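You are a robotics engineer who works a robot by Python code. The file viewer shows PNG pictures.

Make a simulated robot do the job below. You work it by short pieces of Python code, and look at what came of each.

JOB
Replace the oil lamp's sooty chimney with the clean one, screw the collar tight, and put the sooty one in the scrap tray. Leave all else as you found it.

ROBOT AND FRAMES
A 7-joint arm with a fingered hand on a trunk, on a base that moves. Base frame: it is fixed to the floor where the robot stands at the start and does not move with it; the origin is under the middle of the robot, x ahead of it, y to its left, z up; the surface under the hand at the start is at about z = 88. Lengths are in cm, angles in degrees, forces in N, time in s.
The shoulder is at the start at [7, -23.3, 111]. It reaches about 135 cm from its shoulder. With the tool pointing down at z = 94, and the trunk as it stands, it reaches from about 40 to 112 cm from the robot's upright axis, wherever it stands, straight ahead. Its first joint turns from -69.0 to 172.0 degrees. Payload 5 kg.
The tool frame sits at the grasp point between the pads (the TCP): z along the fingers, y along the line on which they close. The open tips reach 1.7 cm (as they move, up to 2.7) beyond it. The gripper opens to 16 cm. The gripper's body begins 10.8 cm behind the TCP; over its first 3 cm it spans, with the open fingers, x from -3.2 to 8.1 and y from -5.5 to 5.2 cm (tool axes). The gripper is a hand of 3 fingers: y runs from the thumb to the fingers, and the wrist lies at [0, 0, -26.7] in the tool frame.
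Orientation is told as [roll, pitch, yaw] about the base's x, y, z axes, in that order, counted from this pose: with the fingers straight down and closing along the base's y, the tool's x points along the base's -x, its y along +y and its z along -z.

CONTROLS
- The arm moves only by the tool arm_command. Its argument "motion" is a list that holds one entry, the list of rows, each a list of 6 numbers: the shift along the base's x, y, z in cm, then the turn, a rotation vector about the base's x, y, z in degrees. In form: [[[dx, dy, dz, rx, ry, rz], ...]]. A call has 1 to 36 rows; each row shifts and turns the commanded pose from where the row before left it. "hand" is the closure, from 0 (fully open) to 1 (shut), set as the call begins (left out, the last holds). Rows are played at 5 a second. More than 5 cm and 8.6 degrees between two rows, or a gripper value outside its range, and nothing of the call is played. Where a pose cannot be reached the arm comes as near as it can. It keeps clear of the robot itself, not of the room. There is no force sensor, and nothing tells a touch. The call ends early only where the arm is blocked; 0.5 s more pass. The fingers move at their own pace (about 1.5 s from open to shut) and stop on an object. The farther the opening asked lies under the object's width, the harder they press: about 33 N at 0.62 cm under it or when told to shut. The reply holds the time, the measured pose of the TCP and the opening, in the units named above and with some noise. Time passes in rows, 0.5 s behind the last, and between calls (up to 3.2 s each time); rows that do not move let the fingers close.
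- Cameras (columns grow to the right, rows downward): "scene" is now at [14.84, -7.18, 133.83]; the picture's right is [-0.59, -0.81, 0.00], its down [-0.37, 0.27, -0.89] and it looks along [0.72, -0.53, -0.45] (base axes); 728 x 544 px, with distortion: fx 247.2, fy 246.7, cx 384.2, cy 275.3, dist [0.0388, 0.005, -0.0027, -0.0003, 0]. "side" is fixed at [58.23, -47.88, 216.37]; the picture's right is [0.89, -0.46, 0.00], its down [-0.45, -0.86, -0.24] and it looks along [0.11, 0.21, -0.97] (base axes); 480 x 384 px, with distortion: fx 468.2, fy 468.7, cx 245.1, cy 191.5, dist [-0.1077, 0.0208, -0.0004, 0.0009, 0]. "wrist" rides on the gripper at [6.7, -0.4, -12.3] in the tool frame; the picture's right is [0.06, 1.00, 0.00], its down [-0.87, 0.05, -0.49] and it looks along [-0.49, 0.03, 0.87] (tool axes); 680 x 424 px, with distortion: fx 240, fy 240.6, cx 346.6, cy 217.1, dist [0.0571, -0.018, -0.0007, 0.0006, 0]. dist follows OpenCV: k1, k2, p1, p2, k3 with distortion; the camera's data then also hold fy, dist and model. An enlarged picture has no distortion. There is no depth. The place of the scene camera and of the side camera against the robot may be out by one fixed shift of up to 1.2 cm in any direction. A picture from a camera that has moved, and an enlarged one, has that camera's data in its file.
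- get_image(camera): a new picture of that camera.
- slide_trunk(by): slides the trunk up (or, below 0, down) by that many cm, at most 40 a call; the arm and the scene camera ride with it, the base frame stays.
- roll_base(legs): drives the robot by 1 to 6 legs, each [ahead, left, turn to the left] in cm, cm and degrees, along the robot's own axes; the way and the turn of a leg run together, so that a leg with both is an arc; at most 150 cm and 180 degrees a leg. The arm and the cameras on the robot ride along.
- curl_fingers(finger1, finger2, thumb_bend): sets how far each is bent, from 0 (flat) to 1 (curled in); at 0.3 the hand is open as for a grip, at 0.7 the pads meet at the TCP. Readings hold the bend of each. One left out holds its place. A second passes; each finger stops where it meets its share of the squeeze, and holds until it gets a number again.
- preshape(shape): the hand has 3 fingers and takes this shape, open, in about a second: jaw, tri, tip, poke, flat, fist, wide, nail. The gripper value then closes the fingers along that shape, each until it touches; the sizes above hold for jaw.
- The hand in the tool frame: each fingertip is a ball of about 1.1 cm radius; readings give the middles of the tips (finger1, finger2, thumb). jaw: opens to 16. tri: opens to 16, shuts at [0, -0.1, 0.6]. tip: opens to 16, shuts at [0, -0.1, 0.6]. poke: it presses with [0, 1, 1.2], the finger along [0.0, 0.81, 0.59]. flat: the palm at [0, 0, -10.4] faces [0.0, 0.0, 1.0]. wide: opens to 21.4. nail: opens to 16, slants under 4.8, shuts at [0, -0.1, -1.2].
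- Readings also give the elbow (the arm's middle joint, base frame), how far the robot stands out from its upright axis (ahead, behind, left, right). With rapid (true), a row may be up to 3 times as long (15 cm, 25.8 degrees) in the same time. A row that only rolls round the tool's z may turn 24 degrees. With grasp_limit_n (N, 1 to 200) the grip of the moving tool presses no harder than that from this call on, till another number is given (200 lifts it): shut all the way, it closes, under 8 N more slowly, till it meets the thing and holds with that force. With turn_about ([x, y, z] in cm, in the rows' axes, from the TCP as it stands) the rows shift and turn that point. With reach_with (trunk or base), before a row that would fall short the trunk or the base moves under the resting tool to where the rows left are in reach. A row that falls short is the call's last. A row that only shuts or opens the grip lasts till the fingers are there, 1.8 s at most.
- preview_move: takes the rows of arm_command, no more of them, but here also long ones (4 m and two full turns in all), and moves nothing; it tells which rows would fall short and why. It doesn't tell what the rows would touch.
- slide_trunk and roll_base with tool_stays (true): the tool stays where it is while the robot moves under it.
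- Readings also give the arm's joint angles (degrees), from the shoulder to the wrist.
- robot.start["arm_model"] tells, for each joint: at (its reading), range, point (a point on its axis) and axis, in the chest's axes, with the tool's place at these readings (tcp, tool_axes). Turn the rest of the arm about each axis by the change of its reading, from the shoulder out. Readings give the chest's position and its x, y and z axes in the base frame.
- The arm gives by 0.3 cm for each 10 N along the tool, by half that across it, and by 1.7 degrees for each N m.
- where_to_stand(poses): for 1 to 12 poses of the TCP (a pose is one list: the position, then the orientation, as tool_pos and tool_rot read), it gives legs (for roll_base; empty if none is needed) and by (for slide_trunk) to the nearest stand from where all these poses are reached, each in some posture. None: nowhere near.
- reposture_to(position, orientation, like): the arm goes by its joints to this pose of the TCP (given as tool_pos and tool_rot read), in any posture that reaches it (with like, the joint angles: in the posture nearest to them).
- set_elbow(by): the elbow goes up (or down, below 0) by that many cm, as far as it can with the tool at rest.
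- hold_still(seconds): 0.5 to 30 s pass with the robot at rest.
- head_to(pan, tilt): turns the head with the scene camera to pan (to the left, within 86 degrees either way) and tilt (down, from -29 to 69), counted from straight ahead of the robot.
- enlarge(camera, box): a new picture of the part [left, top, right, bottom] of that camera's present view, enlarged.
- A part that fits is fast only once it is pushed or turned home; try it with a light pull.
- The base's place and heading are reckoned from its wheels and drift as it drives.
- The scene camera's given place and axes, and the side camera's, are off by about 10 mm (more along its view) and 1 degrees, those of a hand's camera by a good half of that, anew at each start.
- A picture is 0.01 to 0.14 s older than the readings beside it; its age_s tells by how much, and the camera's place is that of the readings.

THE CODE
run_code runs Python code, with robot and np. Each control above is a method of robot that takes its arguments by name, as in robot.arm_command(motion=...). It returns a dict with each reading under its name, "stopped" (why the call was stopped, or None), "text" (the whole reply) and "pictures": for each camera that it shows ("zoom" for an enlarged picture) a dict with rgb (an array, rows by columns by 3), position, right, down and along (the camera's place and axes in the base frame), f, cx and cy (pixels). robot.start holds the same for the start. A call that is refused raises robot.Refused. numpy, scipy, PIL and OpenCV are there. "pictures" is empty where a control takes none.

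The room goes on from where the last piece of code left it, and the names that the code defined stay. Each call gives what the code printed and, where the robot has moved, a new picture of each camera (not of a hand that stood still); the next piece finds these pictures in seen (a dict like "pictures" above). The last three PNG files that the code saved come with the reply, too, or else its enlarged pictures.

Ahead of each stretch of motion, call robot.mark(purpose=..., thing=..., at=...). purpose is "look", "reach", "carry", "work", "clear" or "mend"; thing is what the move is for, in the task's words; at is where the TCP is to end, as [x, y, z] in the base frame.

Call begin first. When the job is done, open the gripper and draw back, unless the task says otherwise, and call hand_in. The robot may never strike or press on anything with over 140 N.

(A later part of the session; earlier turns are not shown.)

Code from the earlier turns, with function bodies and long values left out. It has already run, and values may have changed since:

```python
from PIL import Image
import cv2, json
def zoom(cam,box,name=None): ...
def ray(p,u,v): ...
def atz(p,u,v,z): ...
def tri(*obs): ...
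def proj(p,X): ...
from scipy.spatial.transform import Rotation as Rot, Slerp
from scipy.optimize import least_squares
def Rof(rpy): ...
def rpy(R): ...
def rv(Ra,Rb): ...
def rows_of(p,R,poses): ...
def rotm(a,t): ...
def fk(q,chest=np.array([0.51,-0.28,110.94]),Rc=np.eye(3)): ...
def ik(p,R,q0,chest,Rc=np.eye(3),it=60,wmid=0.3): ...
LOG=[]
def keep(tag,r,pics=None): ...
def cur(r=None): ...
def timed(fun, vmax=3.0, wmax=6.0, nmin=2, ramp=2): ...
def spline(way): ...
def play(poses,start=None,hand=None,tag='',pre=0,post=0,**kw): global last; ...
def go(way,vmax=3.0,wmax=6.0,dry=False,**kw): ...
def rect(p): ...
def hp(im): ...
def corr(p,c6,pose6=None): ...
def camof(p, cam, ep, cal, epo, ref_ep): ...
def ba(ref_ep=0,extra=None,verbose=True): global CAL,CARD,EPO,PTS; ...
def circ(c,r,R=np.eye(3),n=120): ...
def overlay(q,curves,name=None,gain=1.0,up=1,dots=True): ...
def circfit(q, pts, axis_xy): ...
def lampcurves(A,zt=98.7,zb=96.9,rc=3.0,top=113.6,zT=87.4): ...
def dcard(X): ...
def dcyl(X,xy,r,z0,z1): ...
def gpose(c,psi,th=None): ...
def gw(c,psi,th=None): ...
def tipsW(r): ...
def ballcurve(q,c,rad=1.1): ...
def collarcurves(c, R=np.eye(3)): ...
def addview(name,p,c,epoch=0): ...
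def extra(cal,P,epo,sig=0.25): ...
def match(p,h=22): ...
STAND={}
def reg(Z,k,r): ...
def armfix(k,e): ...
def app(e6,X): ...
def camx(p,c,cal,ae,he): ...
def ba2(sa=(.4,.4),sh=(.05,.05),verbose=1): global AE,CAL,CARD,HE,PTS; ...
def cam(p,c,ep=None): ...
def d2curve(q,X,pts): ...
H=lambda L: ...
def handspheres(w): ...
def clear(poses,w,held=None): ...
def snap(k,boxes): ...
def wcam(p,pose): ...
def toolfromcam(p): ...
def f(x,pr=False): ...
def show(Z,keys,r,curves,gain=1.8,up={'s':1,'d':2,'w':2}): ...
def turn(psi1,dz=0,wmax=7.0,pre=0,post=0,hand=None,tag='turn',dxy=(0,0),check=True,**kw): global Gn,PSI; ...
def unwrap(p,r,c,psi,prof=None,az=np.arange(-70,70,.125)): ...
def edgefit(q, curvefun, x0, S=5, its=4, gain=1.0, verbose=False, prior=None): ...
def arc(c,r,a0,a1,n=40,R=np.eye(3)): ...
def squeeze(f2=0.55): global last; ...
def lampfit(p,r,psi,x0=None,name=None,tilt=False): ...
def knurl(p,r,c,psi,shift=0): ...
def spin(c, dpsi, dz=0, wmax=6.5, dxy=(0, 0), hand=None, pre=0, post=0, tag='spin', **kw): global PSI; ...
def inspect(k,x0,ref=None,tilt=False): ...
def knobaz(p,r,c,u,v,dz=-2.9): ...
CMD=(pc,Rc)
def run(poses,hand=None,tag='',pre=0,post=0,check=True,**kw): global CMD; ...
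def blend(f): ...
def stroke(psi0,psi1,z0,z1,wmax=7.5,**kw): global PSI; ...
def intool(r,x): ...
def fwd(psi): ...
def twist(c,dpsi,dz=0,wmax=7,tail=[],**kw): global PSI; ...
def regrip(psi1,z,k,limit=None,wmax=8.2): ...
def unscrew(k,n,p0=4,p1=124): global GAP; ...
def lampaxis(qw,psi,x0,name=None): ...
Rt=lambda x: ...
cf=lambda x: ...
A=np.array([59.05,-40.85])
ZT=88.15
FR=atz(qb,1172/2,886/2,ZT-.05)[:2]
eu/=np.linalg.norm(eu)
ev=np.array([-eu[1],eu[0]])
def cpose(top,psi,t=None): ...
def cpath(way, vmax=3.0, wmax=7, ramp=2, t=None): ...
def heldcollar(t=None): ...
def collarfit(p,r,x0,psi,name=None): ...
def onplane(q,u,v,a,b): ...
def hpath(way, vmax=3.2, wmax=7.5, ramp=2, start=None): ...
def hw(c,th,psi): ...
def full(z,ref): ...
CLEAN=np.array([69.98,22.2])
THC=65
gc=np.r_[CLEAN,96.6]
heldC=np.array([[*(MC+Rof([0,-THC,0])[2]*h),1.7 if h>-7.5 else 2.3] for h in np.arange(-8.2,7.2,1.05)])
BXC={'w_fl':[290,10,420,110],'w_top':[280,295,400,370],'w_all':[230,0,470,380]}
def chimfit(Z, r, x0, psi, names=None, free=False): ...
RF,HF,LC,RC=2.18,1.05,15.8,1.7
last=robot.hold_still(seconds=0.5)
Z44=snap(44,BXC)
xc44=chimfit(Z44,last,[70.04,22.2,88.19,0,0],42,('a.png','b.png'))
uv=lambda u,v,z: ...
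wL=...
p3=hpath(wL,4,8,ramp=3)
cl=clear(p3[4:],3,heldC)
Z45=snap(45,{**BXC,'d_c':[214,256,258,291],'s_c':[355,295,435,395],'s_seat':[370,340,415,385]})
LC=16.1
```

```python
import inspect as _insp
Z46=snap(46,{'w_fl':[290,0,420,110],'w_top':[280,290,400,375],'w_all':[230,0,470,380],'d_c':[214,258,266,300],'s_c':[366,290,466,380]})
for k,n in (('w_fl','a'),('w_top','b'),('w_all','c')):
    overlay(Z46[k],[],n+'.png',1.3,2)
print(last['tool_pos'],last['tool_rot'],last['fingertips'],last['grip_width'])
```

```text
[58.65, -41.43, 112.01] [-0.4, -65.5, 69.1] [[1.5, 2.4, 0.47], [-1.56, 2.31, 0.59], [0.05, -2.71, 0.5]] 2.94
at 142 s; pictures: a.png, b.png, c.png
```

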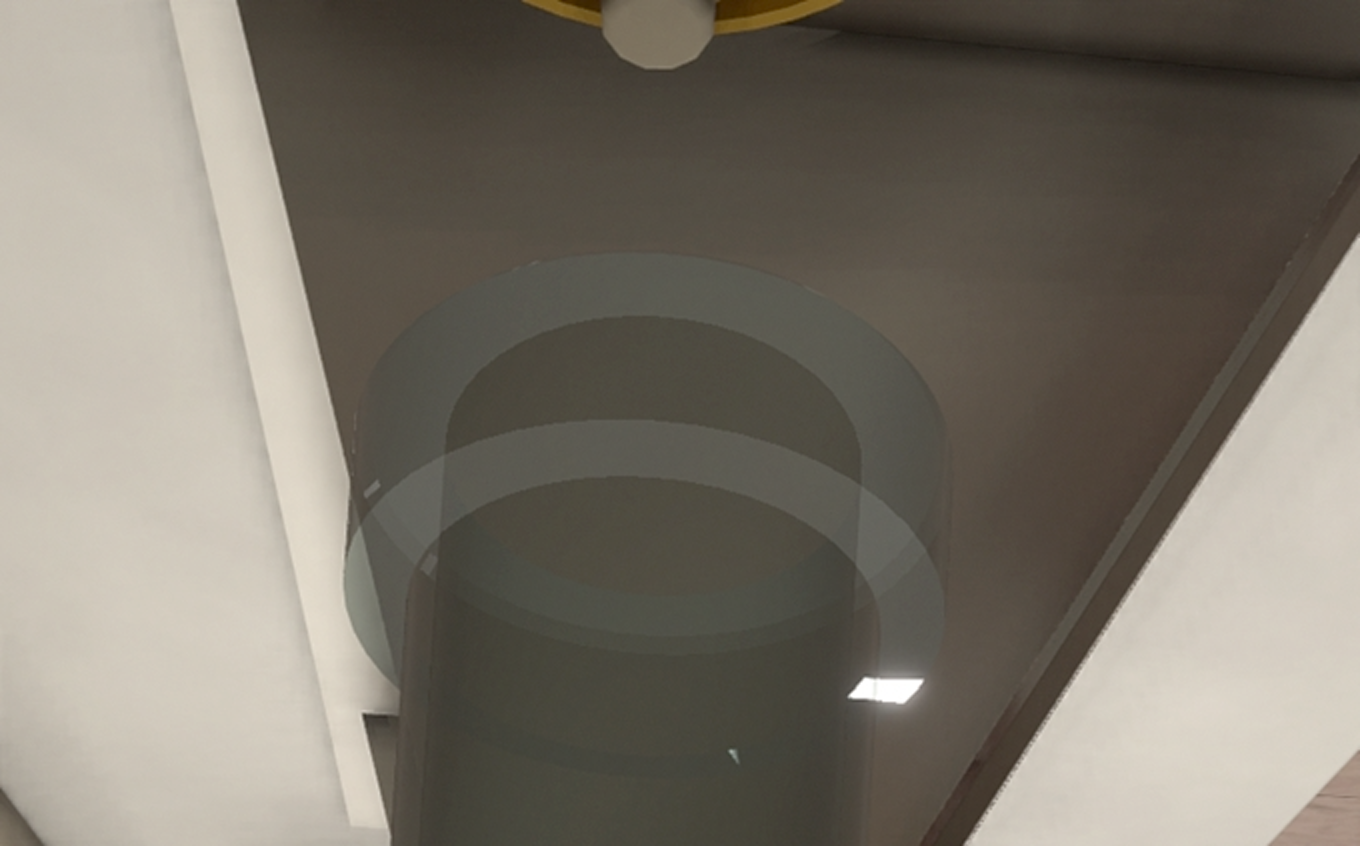

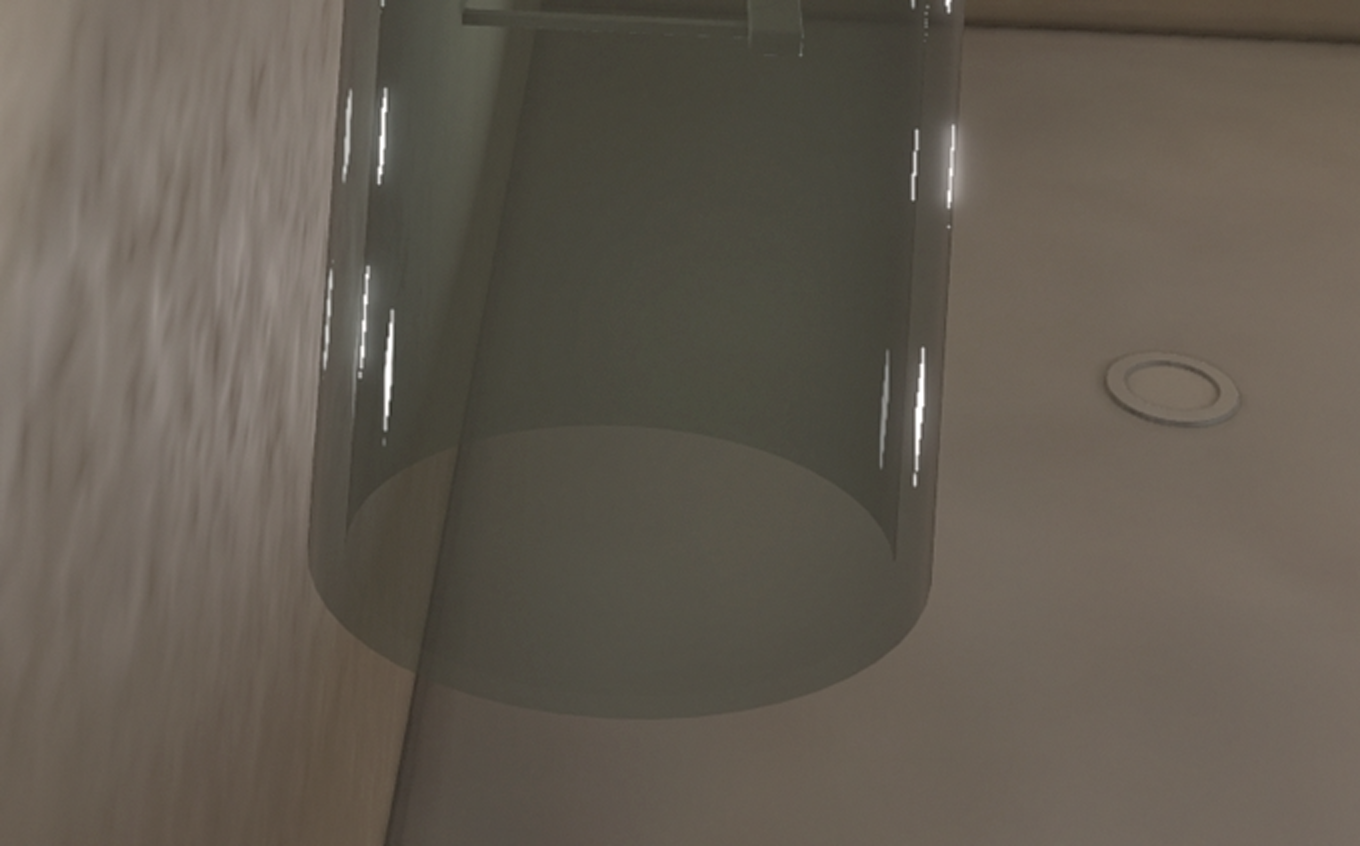

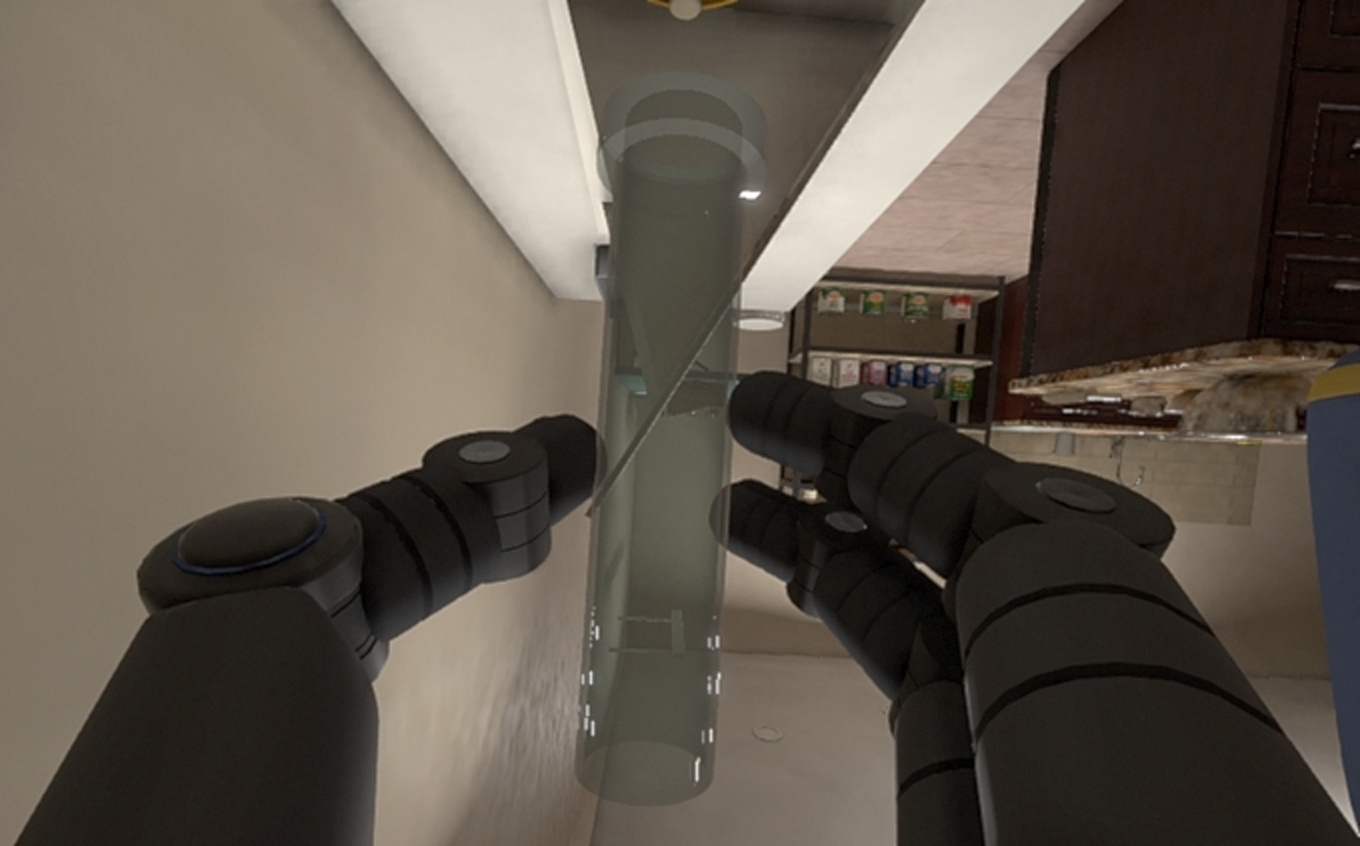

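```python
qf=wcam(Z46['w_fl'],cur());qt=wcam(Z46['w_top'],cur())
def dpt(q,X,P):
    uv=proj(q,X);out=[]
    for p in P:
        d=np.linalg.norm(uv-p,axis=1);i=min(max(d.argmin(),1),len(uv)-2);t=uv[i+1]-uv[i-1];t/=np.linalg.norm(t)
        out.append((p-uv[i])@np.array([-t[1],t[0]]))
    return np.array(out)
h=lambda L:(np.array(L,float)+.5)/2-.5
PK=dict(bo=h([(640,252),(480,283),(800,285),(358,410),(946,420),(670,655)]),bi=h([(640,316),(446,440),(861,455),(660,596)]),
        fo=h([(625,420),(345,575),(945,610),(440,462),(850,480),(660,776)]),fi=h([(625,477),(408,600),(878,615),(500,503)]),
        to=h([(650,718),(308,550),(933,585),(420,670),(840,675)]),ti=h([(605,425),(347,545),(895,565),(455,449)]))
def cc(x,ri=1.52,rf=RF,hf=HF,lc=LC):
    R=Rt(x);u=R[:,2];c=x[:3]
    return dict(bo=circ(c,rf,R,400),bi=circ(c,ri,R,400),fo=circ(c+hf*u,rf,R,400),fi=circ(c+hf*u,RC,R,400),to=circ(c+lc*u,RC,R,400),ti=circ(c+lc*u,ri,R,400))
def res(y):
    C=cc(y[:5],*y[5:]);return np.concatenate([dpt(qt if k[0]=='t' else qf,C[k],PK[k]) for k in PK])
s=least_squares(res,[59.2,-40.4,103.3,4,-1.5,1.52,RF,HF,LC],loss='soft_l1');print(s.x,np.abs(s.fun).round(1))
XC=s.x;C=cc(XC[:5],*XC[5:])
print('foot',XC[:3],'top',XC[:3]+XC[8]*Rt(XC)[:,2],'axis',Rt(XC)[:,2],'in tool',intool(last,XC),cur()[1].T@Rt(XC)[:,2])
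gal=[circ([*A,99.3],2.3),circ([*A,101.3],.45,n=30)]
cur3=[circ(XC[:3],RF,Rt(XC),60),circ(XC[:3]+XC[8]*Rt(XC)[:,2],RC,Rt(XC),60)]+gal
overlay(cam(Z46['d_c'],'side'),cur3,'a.png',1.5,2);overlay(cam(Z46['s_c'],'scene'),cur3,'b.png',1.5,2);overlay(qf,[C[k][::4] for k in ('bo','bi','fo','fi')]+gal,'c.png',1.3,2)
```

```text
[ 59.07 -40.29 103.42   5.86  -1.73   1.52   2.16   1.09  16.08] [0.4 0.9 0.6 0.  0.1 1.2 6.3 0.5 0.7 5.2 1.5 0.2 0.1 0.4 0.8 2.  2.1 0.9 0.5 3.5 0.6 2.2 2.  1.1 2.1 0.3 0.1 0.4 1.3]
foot [ 59.07 -40.29 103.42] top [ 58.58 -41.93 119.41] axis [-0.03 -0.1   0.99] in tool [7.31 0.05 4.67] [-0.86 -0.01 -0.51]
at 142 s; pictures: a.png, b.png, c.png
```

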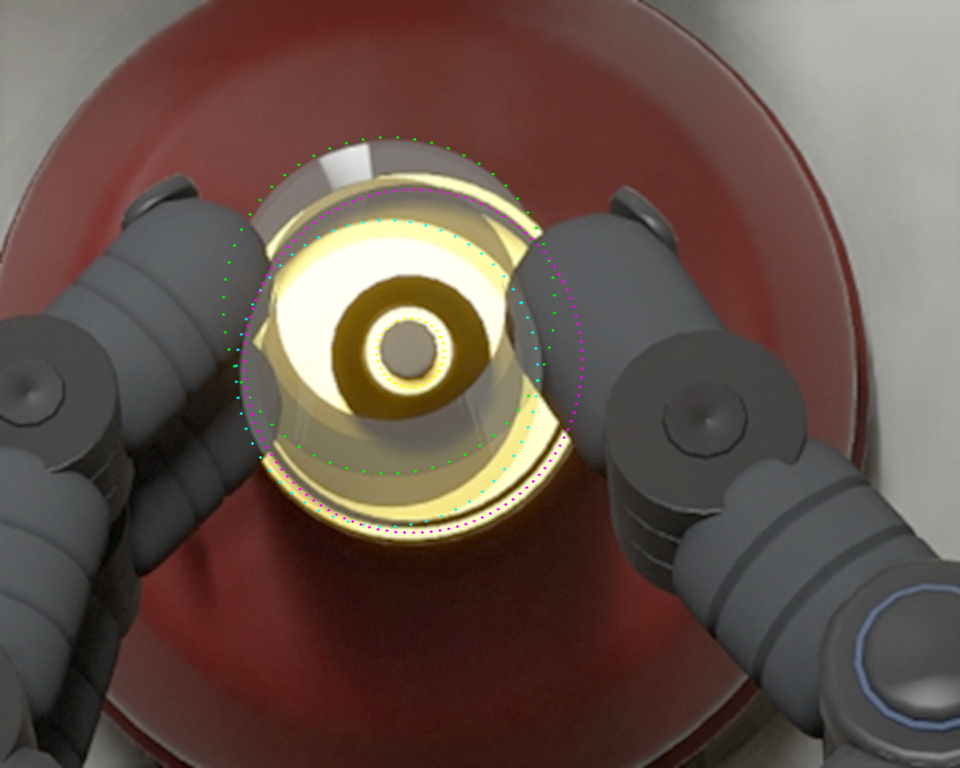

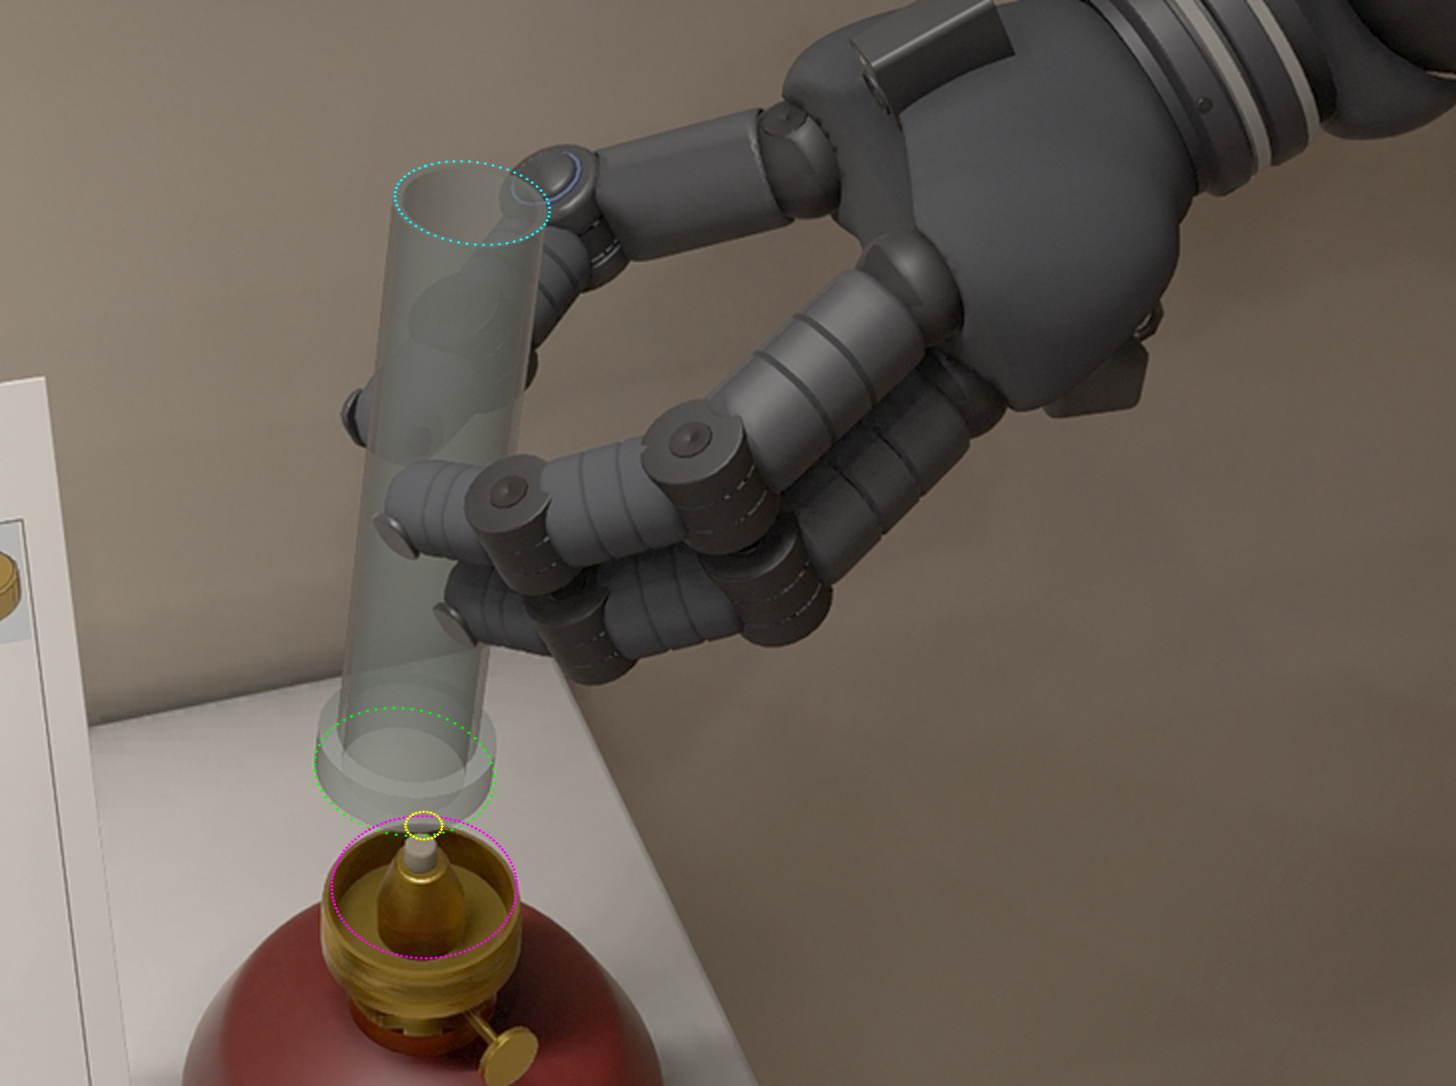

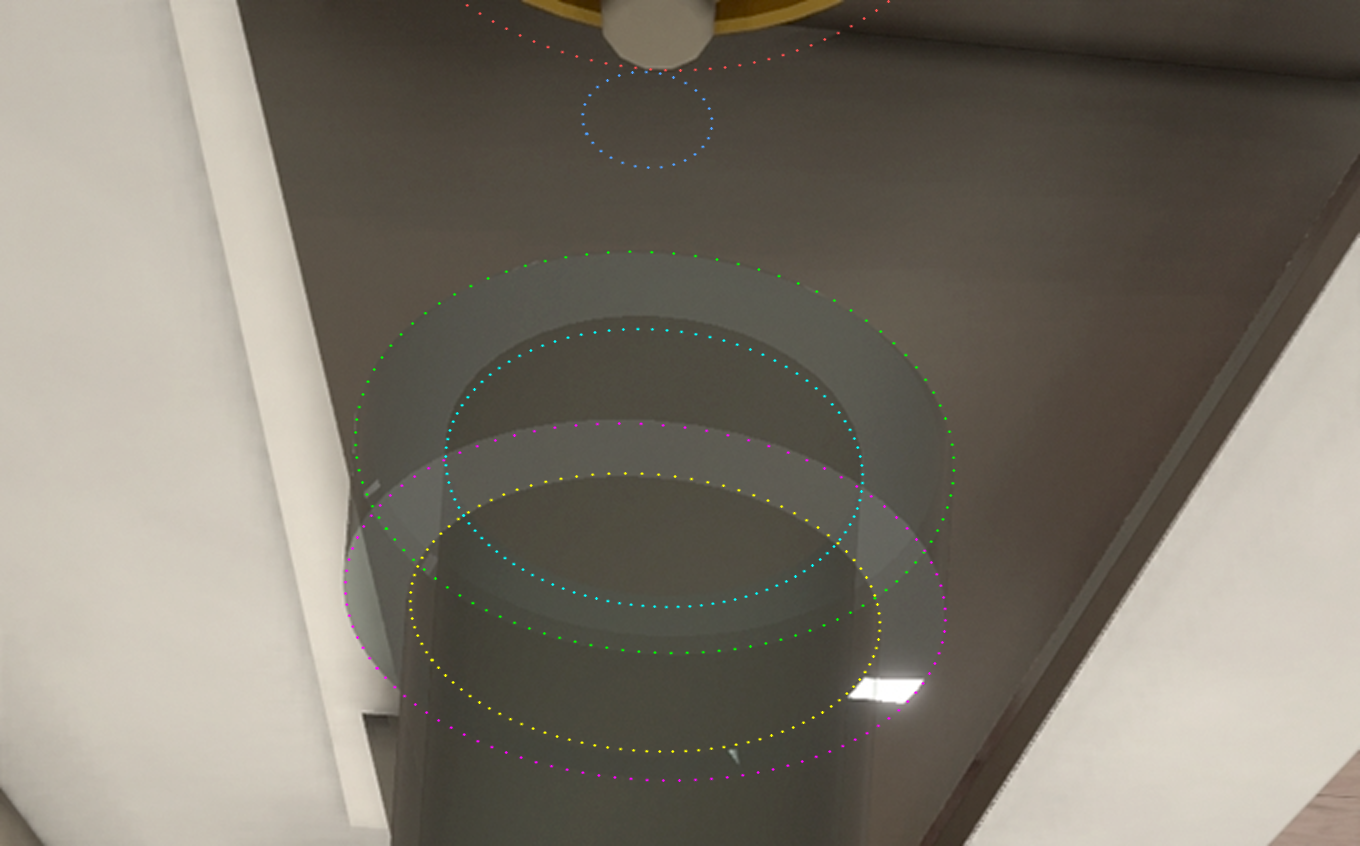

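```python
for d in LOG[-6:]:
    print(d['tag'],d['time'],d['tool_pos'],d['tool_rot'],d['fingertips'],d['grip_width'],list(d['pictures']))
ims=[]
for d in LOG[-4:]:
    if 'wrist' in d['pictures']:
        ims.append(cv2.resize(d['pictures']['wrist']['rgb'][0:380,270:430],None,fx=2,fy=2,interpolation=cv2.INTER_CUBIC))
g=robot.get_image(camera='wrist');print(g['time'] if 'time' in g else g['text'])
ims.append(cv2.resize(g['pictures']['wrist']['rgb'][0:380,270:430],None,fx=2,fy=2,interpolation=cv2.INTER_CUBIC))
im=np.concatenate(ims,1);im=(255*(im/255.)**(1/1.4)).astype(np.uint8)
Image.fromarray(im).save('a.png')
```

```text
lay 127.6 [85.61, 19.67, 91.21] [-0.3, 6.1, 67.8] [[1.48, 2.64, 0.69], [-1.49, 2.7, 0.68], [-0.03, -2.42, 0.5]] 2.68 []
over clean 132.4 [69.69, 21.85, 108.79] [-0.1, -57.2, 42.7] [[1.54, 3.42, 0.59], [-1.42, 3.31, 0.57], [0.03, -3.53, 0.52]] 4.72 []
at clean 134.3 [69.82, 21.84, 96.85] [-0.3, -65.1, 41.7] [[1.52, 4.35, 0.6], [-1.5, 4.46, 0.55], [0.02, -4.65, 0.5]] 6.75 []
grip clean 136.2 [69.63, 22.05, 96.83] [-0.3, -65.1, 41.7] [[1.54, 2.62, 0.61], [-1.56, 2.44, 0.74], [0.03, -2.94, 0.54]] 3.09 []
wait 136.7 [69.63, 22.05, 96.81] [-0.4, -65.1, 41.9] [[1.5, 2.43, 0.52], [-1.42, 2.42, 0.57], [0.05, -2.78, 0.43]] 3.08 []
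to lamp 142.5 [58.65, -41.43, 112.01] [-0.4, -65.5, 69.1] [[1.5, 2.4, 0.47], [-1.56, 2.31, 0.59], [0.05, -2.71, 0.5]] 2.94 []
taken
at 142 s; pictures: a.png
```

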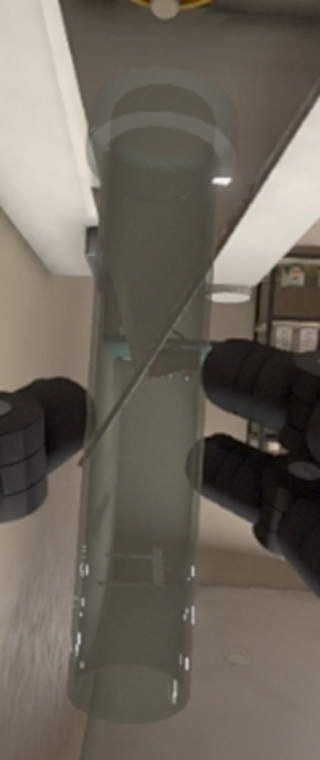

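```python
def carry_fix(x,foot1,lean=np.zeros(3),vmax=1.2,wmax=3,lead=1.0):
    # turn about the measured foot till the axis is upright, and take the foot to foot1
    p,R=CMD;f0=np.array(x[:3]);w=-np.array([x[3],x[4],0])+lean;d=np.array(foot1)-f0
    def f(s):
        k=min(1,s/lead);k=k*(2-k) if lead<1 else k
        Q=Rot.from_rotvec(w*k,degrees=True).as_matrix()
        return f0+np.array([d[0]*k,d[1]*k,d[2]*s])+Q@(p-f0),Q@R
    return timed(f,vmax,wmax,ramp=1)
ps=carry_fix(XC,[59.04,-40.85,100.0],lead=.7);print(len(ps),ps[-1][0],rpy(ps[-1][1]))
robot.mark(purpose='carry',thing='clean chimney',at=list(map(float,ps[-1][0]+[0,0,-1.7])))
r=run(ps,tag='upright')
Z47=snap(47,{'w_fl':[290,0,420,110],'w_top':[280,290,400,375],'d_c':[214,258,266,300],'s_c':[366,290,466,380],'s_seat':[385,340,425,375]})
x=XC.copy();p0,R0=np.array(LOG[-2]['tool_pos']),Rof(LOG[-2]['tool_rot']);p1,R1=cur();Q=R1@R0.T
x[:3]=p1+Q@(XC[:3]-p0);u=Q@Rt(XC)[:,2];x[3:5]=np.degrees([-u[1],u[0]]);print('predicted',x)
C=cc(x[:5],*x[5:]);gal=[circ([*A,99.15],2.3)]
overlay(wcam(Z47['w_fl'],cur()),[C[k][::4] for k in ('bo','bi','fo','fi')]+gal,'a.png',1.3,2)
overlay(wcam(Z47['w_top'],cur()),[C[k][::4] for k in ('to','ti')],'b.png',1.3,2)
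overlay(cam(Z47['d_c'],'side'),[C[k][::4] for k in ('bo','to')]+gal,'c.png',1.3,2)
```

```text
5 [ 59.12 -40.98 109.03] [ -0.93 -58.9   69.82]
upright t 143.7 pos [58.95, -40.97, 108.74] rot [-1.4, -59.0, 69.9] w 2.89 bend [0.63, 0.63, 0.63] q [116.7, 97.6, -118.2, 121.8, -42.0, 33.3, -30.5] stopped None
   read-cmd [-0.17  0.01 -0.29] [ 0.01 -0.26 -0.32] 
predicted [ 60.69 -33.51 104.66  48.33 -12.94   1.52   2.16   1.09  16.08]
at 144 s; pictures: scene, wrist, side, a.png, b.png, c.png
```

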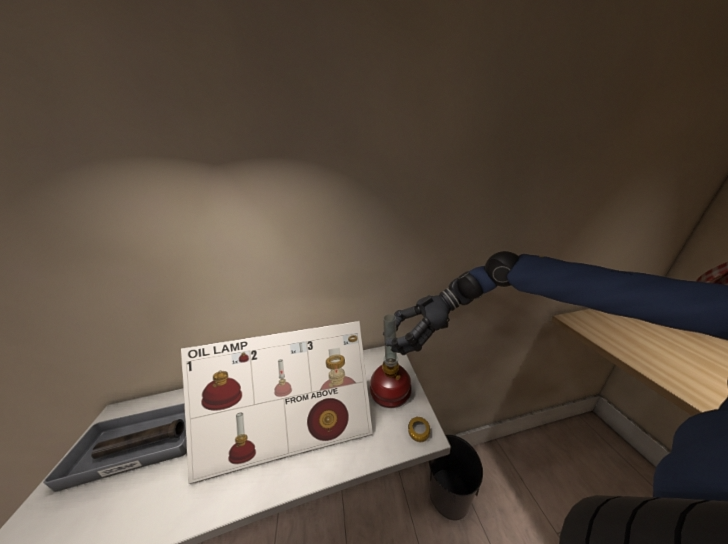

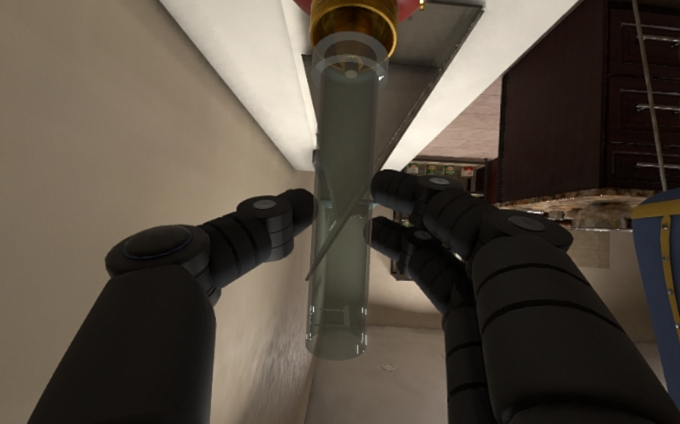

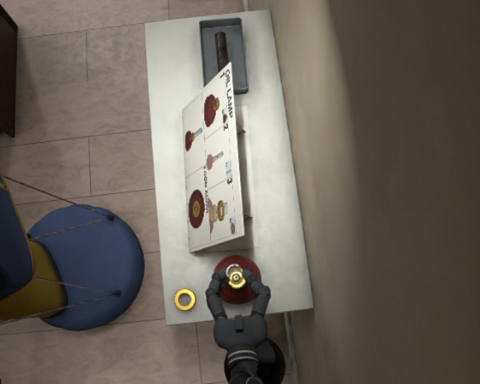

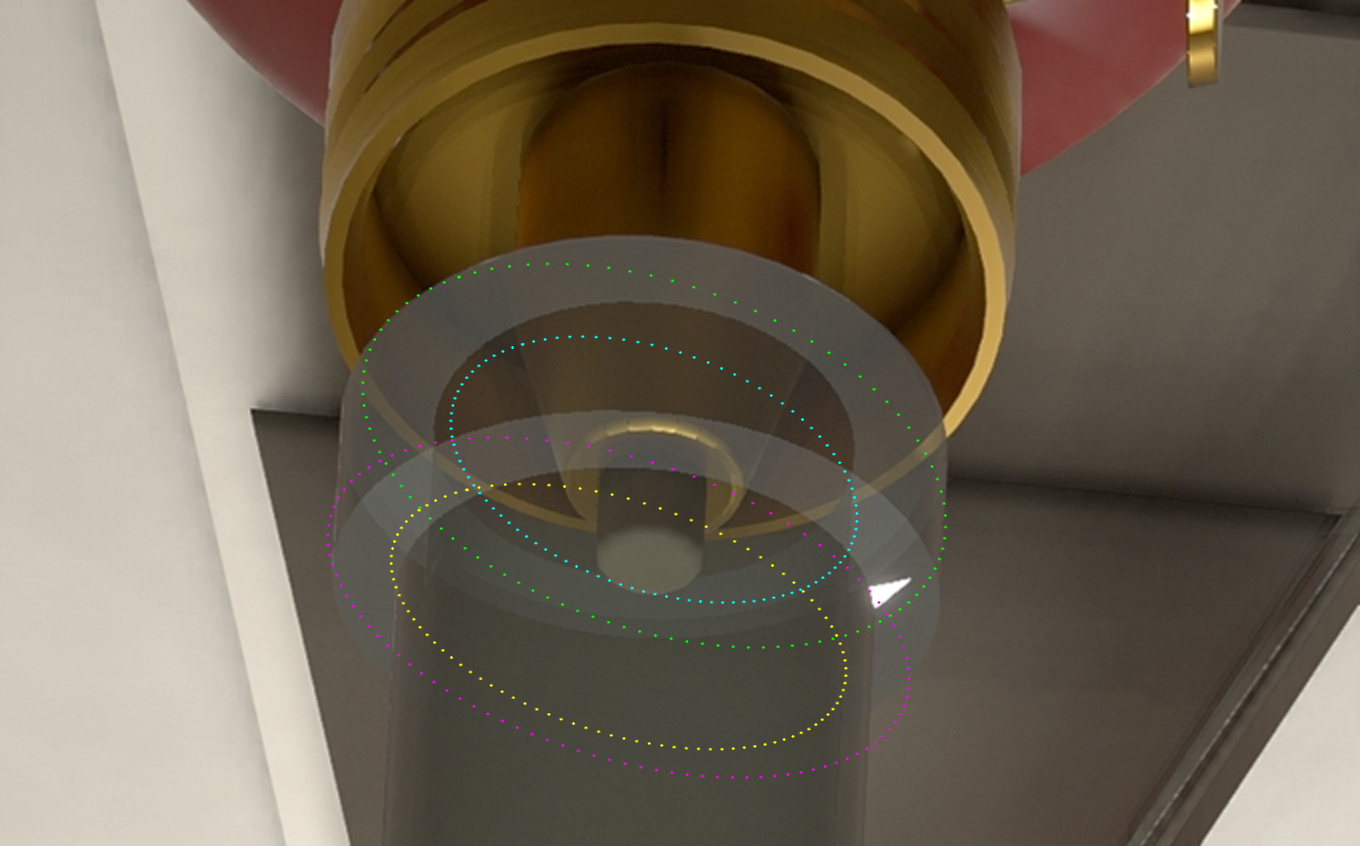

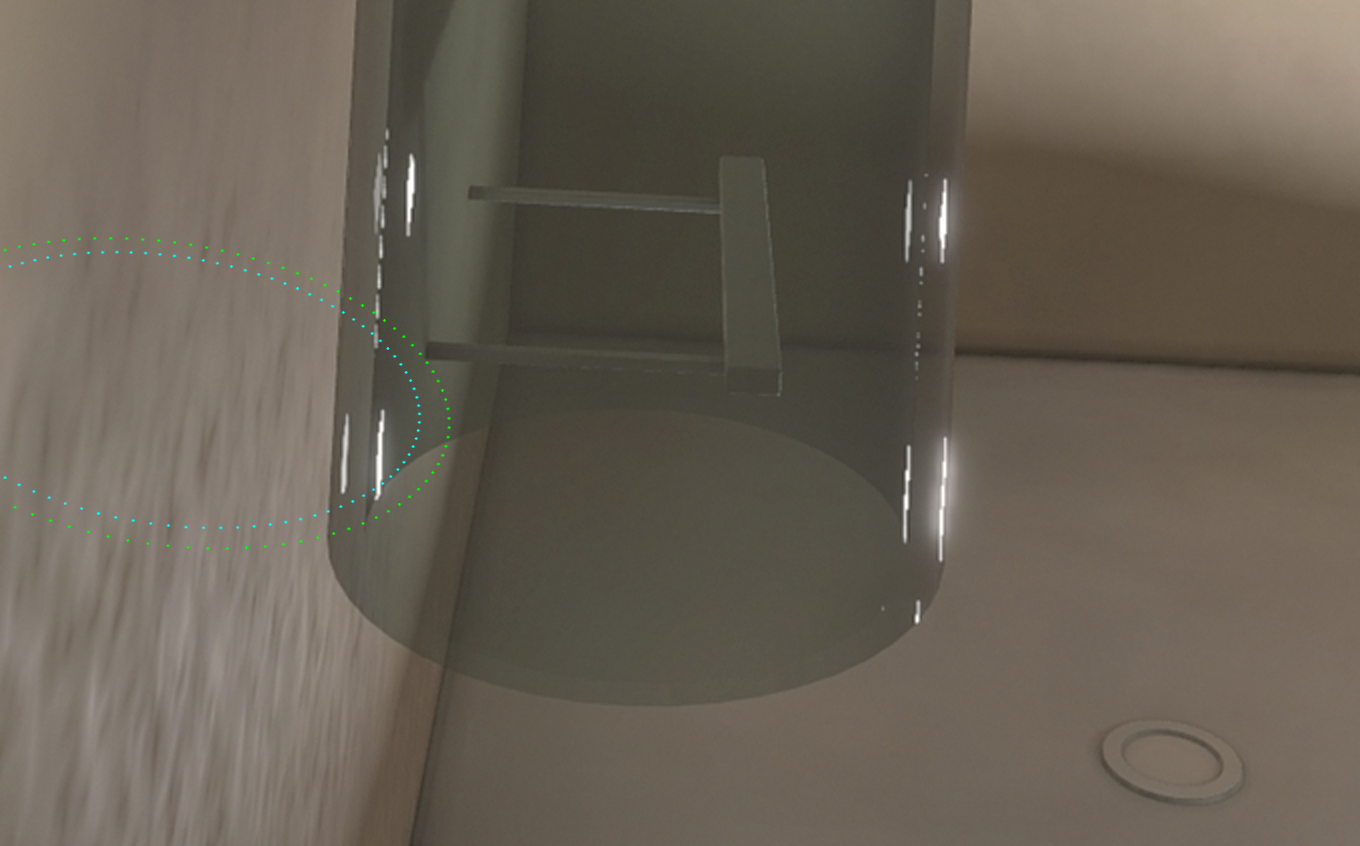

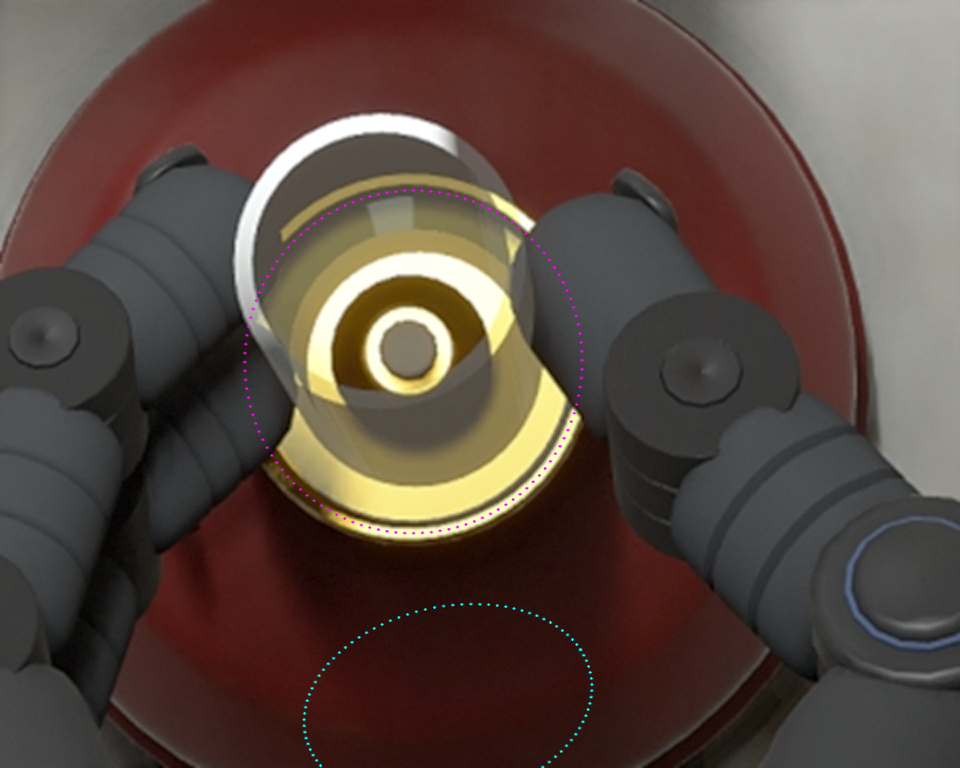

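```python
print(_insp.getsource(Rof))
R0=np.diag([-1.,1,-1])
print(cur()[1],CMD[1])
import types
used=set()
for n_,f_ in list(globals().items()):
    if isinstance(f_,types.FunctionType) and f_.__globals__ is globals():
        st=[f_.__code__]
        while st:
            c_=st.pop();used|=set(c_.co_names);st+=[k_ for k_ in c_.co_consts if isinstance(k_,types.CodeType)]
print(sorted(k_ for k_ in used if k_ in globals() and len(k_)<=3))
qf=wcam(Z47['w_fl'],cur());qt=wcam(Z47['w_top'],cur());qd=cam(Z47['d_c'],'side')
PK=dict(bo=h([(635,236),(480,265),(800,273),(341,410),(945,420)]),fo=h([(620,411),(331,570),(938,610),(440,450),(840,466)]),fi=h([(620,468),(397,600),(872,615)]),
        to=h([(655,705),(328,540),(943,570),(440,662),(850,665)]),ti=h([(625,408),(367,530),(905,545),(485,430)]))
def res(y):
    C=cc(y[:5],*XC[5:]);return np.concatenate([dpt(qt if k[0]=='t' else qf,C[k],PK[k]) for k in PK])
s_=least_squares(res,[59.05,-40.85,100,0,0],loss='soft_l1');X47=s_.x;print(X47,np.abs(s_.fun).round(1))
GI=h([(650,45),(343,255),(985,290),(450,95),(880,115),(945,425),(560,520)]);GO=h([(650,24),(324,250),(1005,290),(945,440),(880,92)])
s2=least_squares(lambda y:np.r_[dpt(qf,circ(y[:3],y[3],n=400),GI),dpt(qf,circ(y[:3],y[4],n=400),GO),(y[3]-2.25)*100],[*A,99.15,2.25,2.4],loss='soft_l1');print('gallery',s2.x,np.abs(s2.fun).round(1))
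C=cc(X47,*XC[5:]);gal=[circ(s2.x[:3],s2.x[3]),circ(s2.x[:3],s2.x[4])]
print('in tool',intool(last,X47),cur()[1].T@Rt(X47)[:,2])
overlay(qf,[C[k][::4] for k in ('bo','bi','fo','fi')]+gal,'a.png',1.3,2)
overlay(cam(Z47['s_seat'],'scene'),[C[k][::4] for k in ('bo','fo')]+gal,'b.png',1.5,2)
overlay(qd,[C[k][::4] for k in ('bo','bi','to')]+gal,'c.png',1.3,3)
```

```text
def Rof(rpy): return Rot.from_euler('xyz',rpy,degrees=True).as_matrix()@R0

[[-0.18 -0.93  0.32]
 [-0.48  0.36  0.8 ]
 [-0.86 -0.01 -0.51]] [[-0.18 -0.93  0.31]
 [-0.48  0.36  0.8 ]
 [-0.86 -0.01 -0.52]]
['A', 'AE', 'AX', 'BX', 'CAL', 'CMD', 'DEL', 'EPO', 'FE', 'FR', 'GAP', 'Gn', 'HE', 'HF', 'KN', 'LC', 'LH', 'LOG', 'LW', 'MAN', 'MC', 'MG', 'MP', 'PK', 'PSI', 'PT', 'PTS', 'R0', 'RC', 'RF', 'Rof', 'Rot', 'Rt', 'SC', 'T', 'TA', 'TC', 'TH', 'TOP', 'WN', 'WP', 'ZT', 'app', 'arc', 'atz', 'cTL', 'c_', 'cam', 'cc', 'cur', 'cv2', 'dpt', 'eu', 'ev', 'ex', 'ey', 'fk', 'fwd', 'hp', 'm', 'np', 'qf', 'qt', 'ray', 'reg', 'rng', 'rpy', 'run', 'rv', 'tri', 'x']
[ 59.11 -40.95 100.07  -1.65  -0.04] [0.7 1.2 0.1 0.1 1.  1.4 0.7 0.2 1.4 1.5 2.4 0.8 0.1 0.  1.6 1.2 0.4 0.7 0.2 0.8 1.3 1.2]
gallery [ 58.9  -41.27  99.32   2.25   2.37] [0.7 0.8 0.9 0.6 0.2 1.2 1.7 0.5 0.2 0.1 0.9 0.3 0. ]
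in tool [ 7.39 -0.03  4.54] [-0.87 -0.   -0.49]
at 144 s; pictures: a.png, b.png, c.png
```

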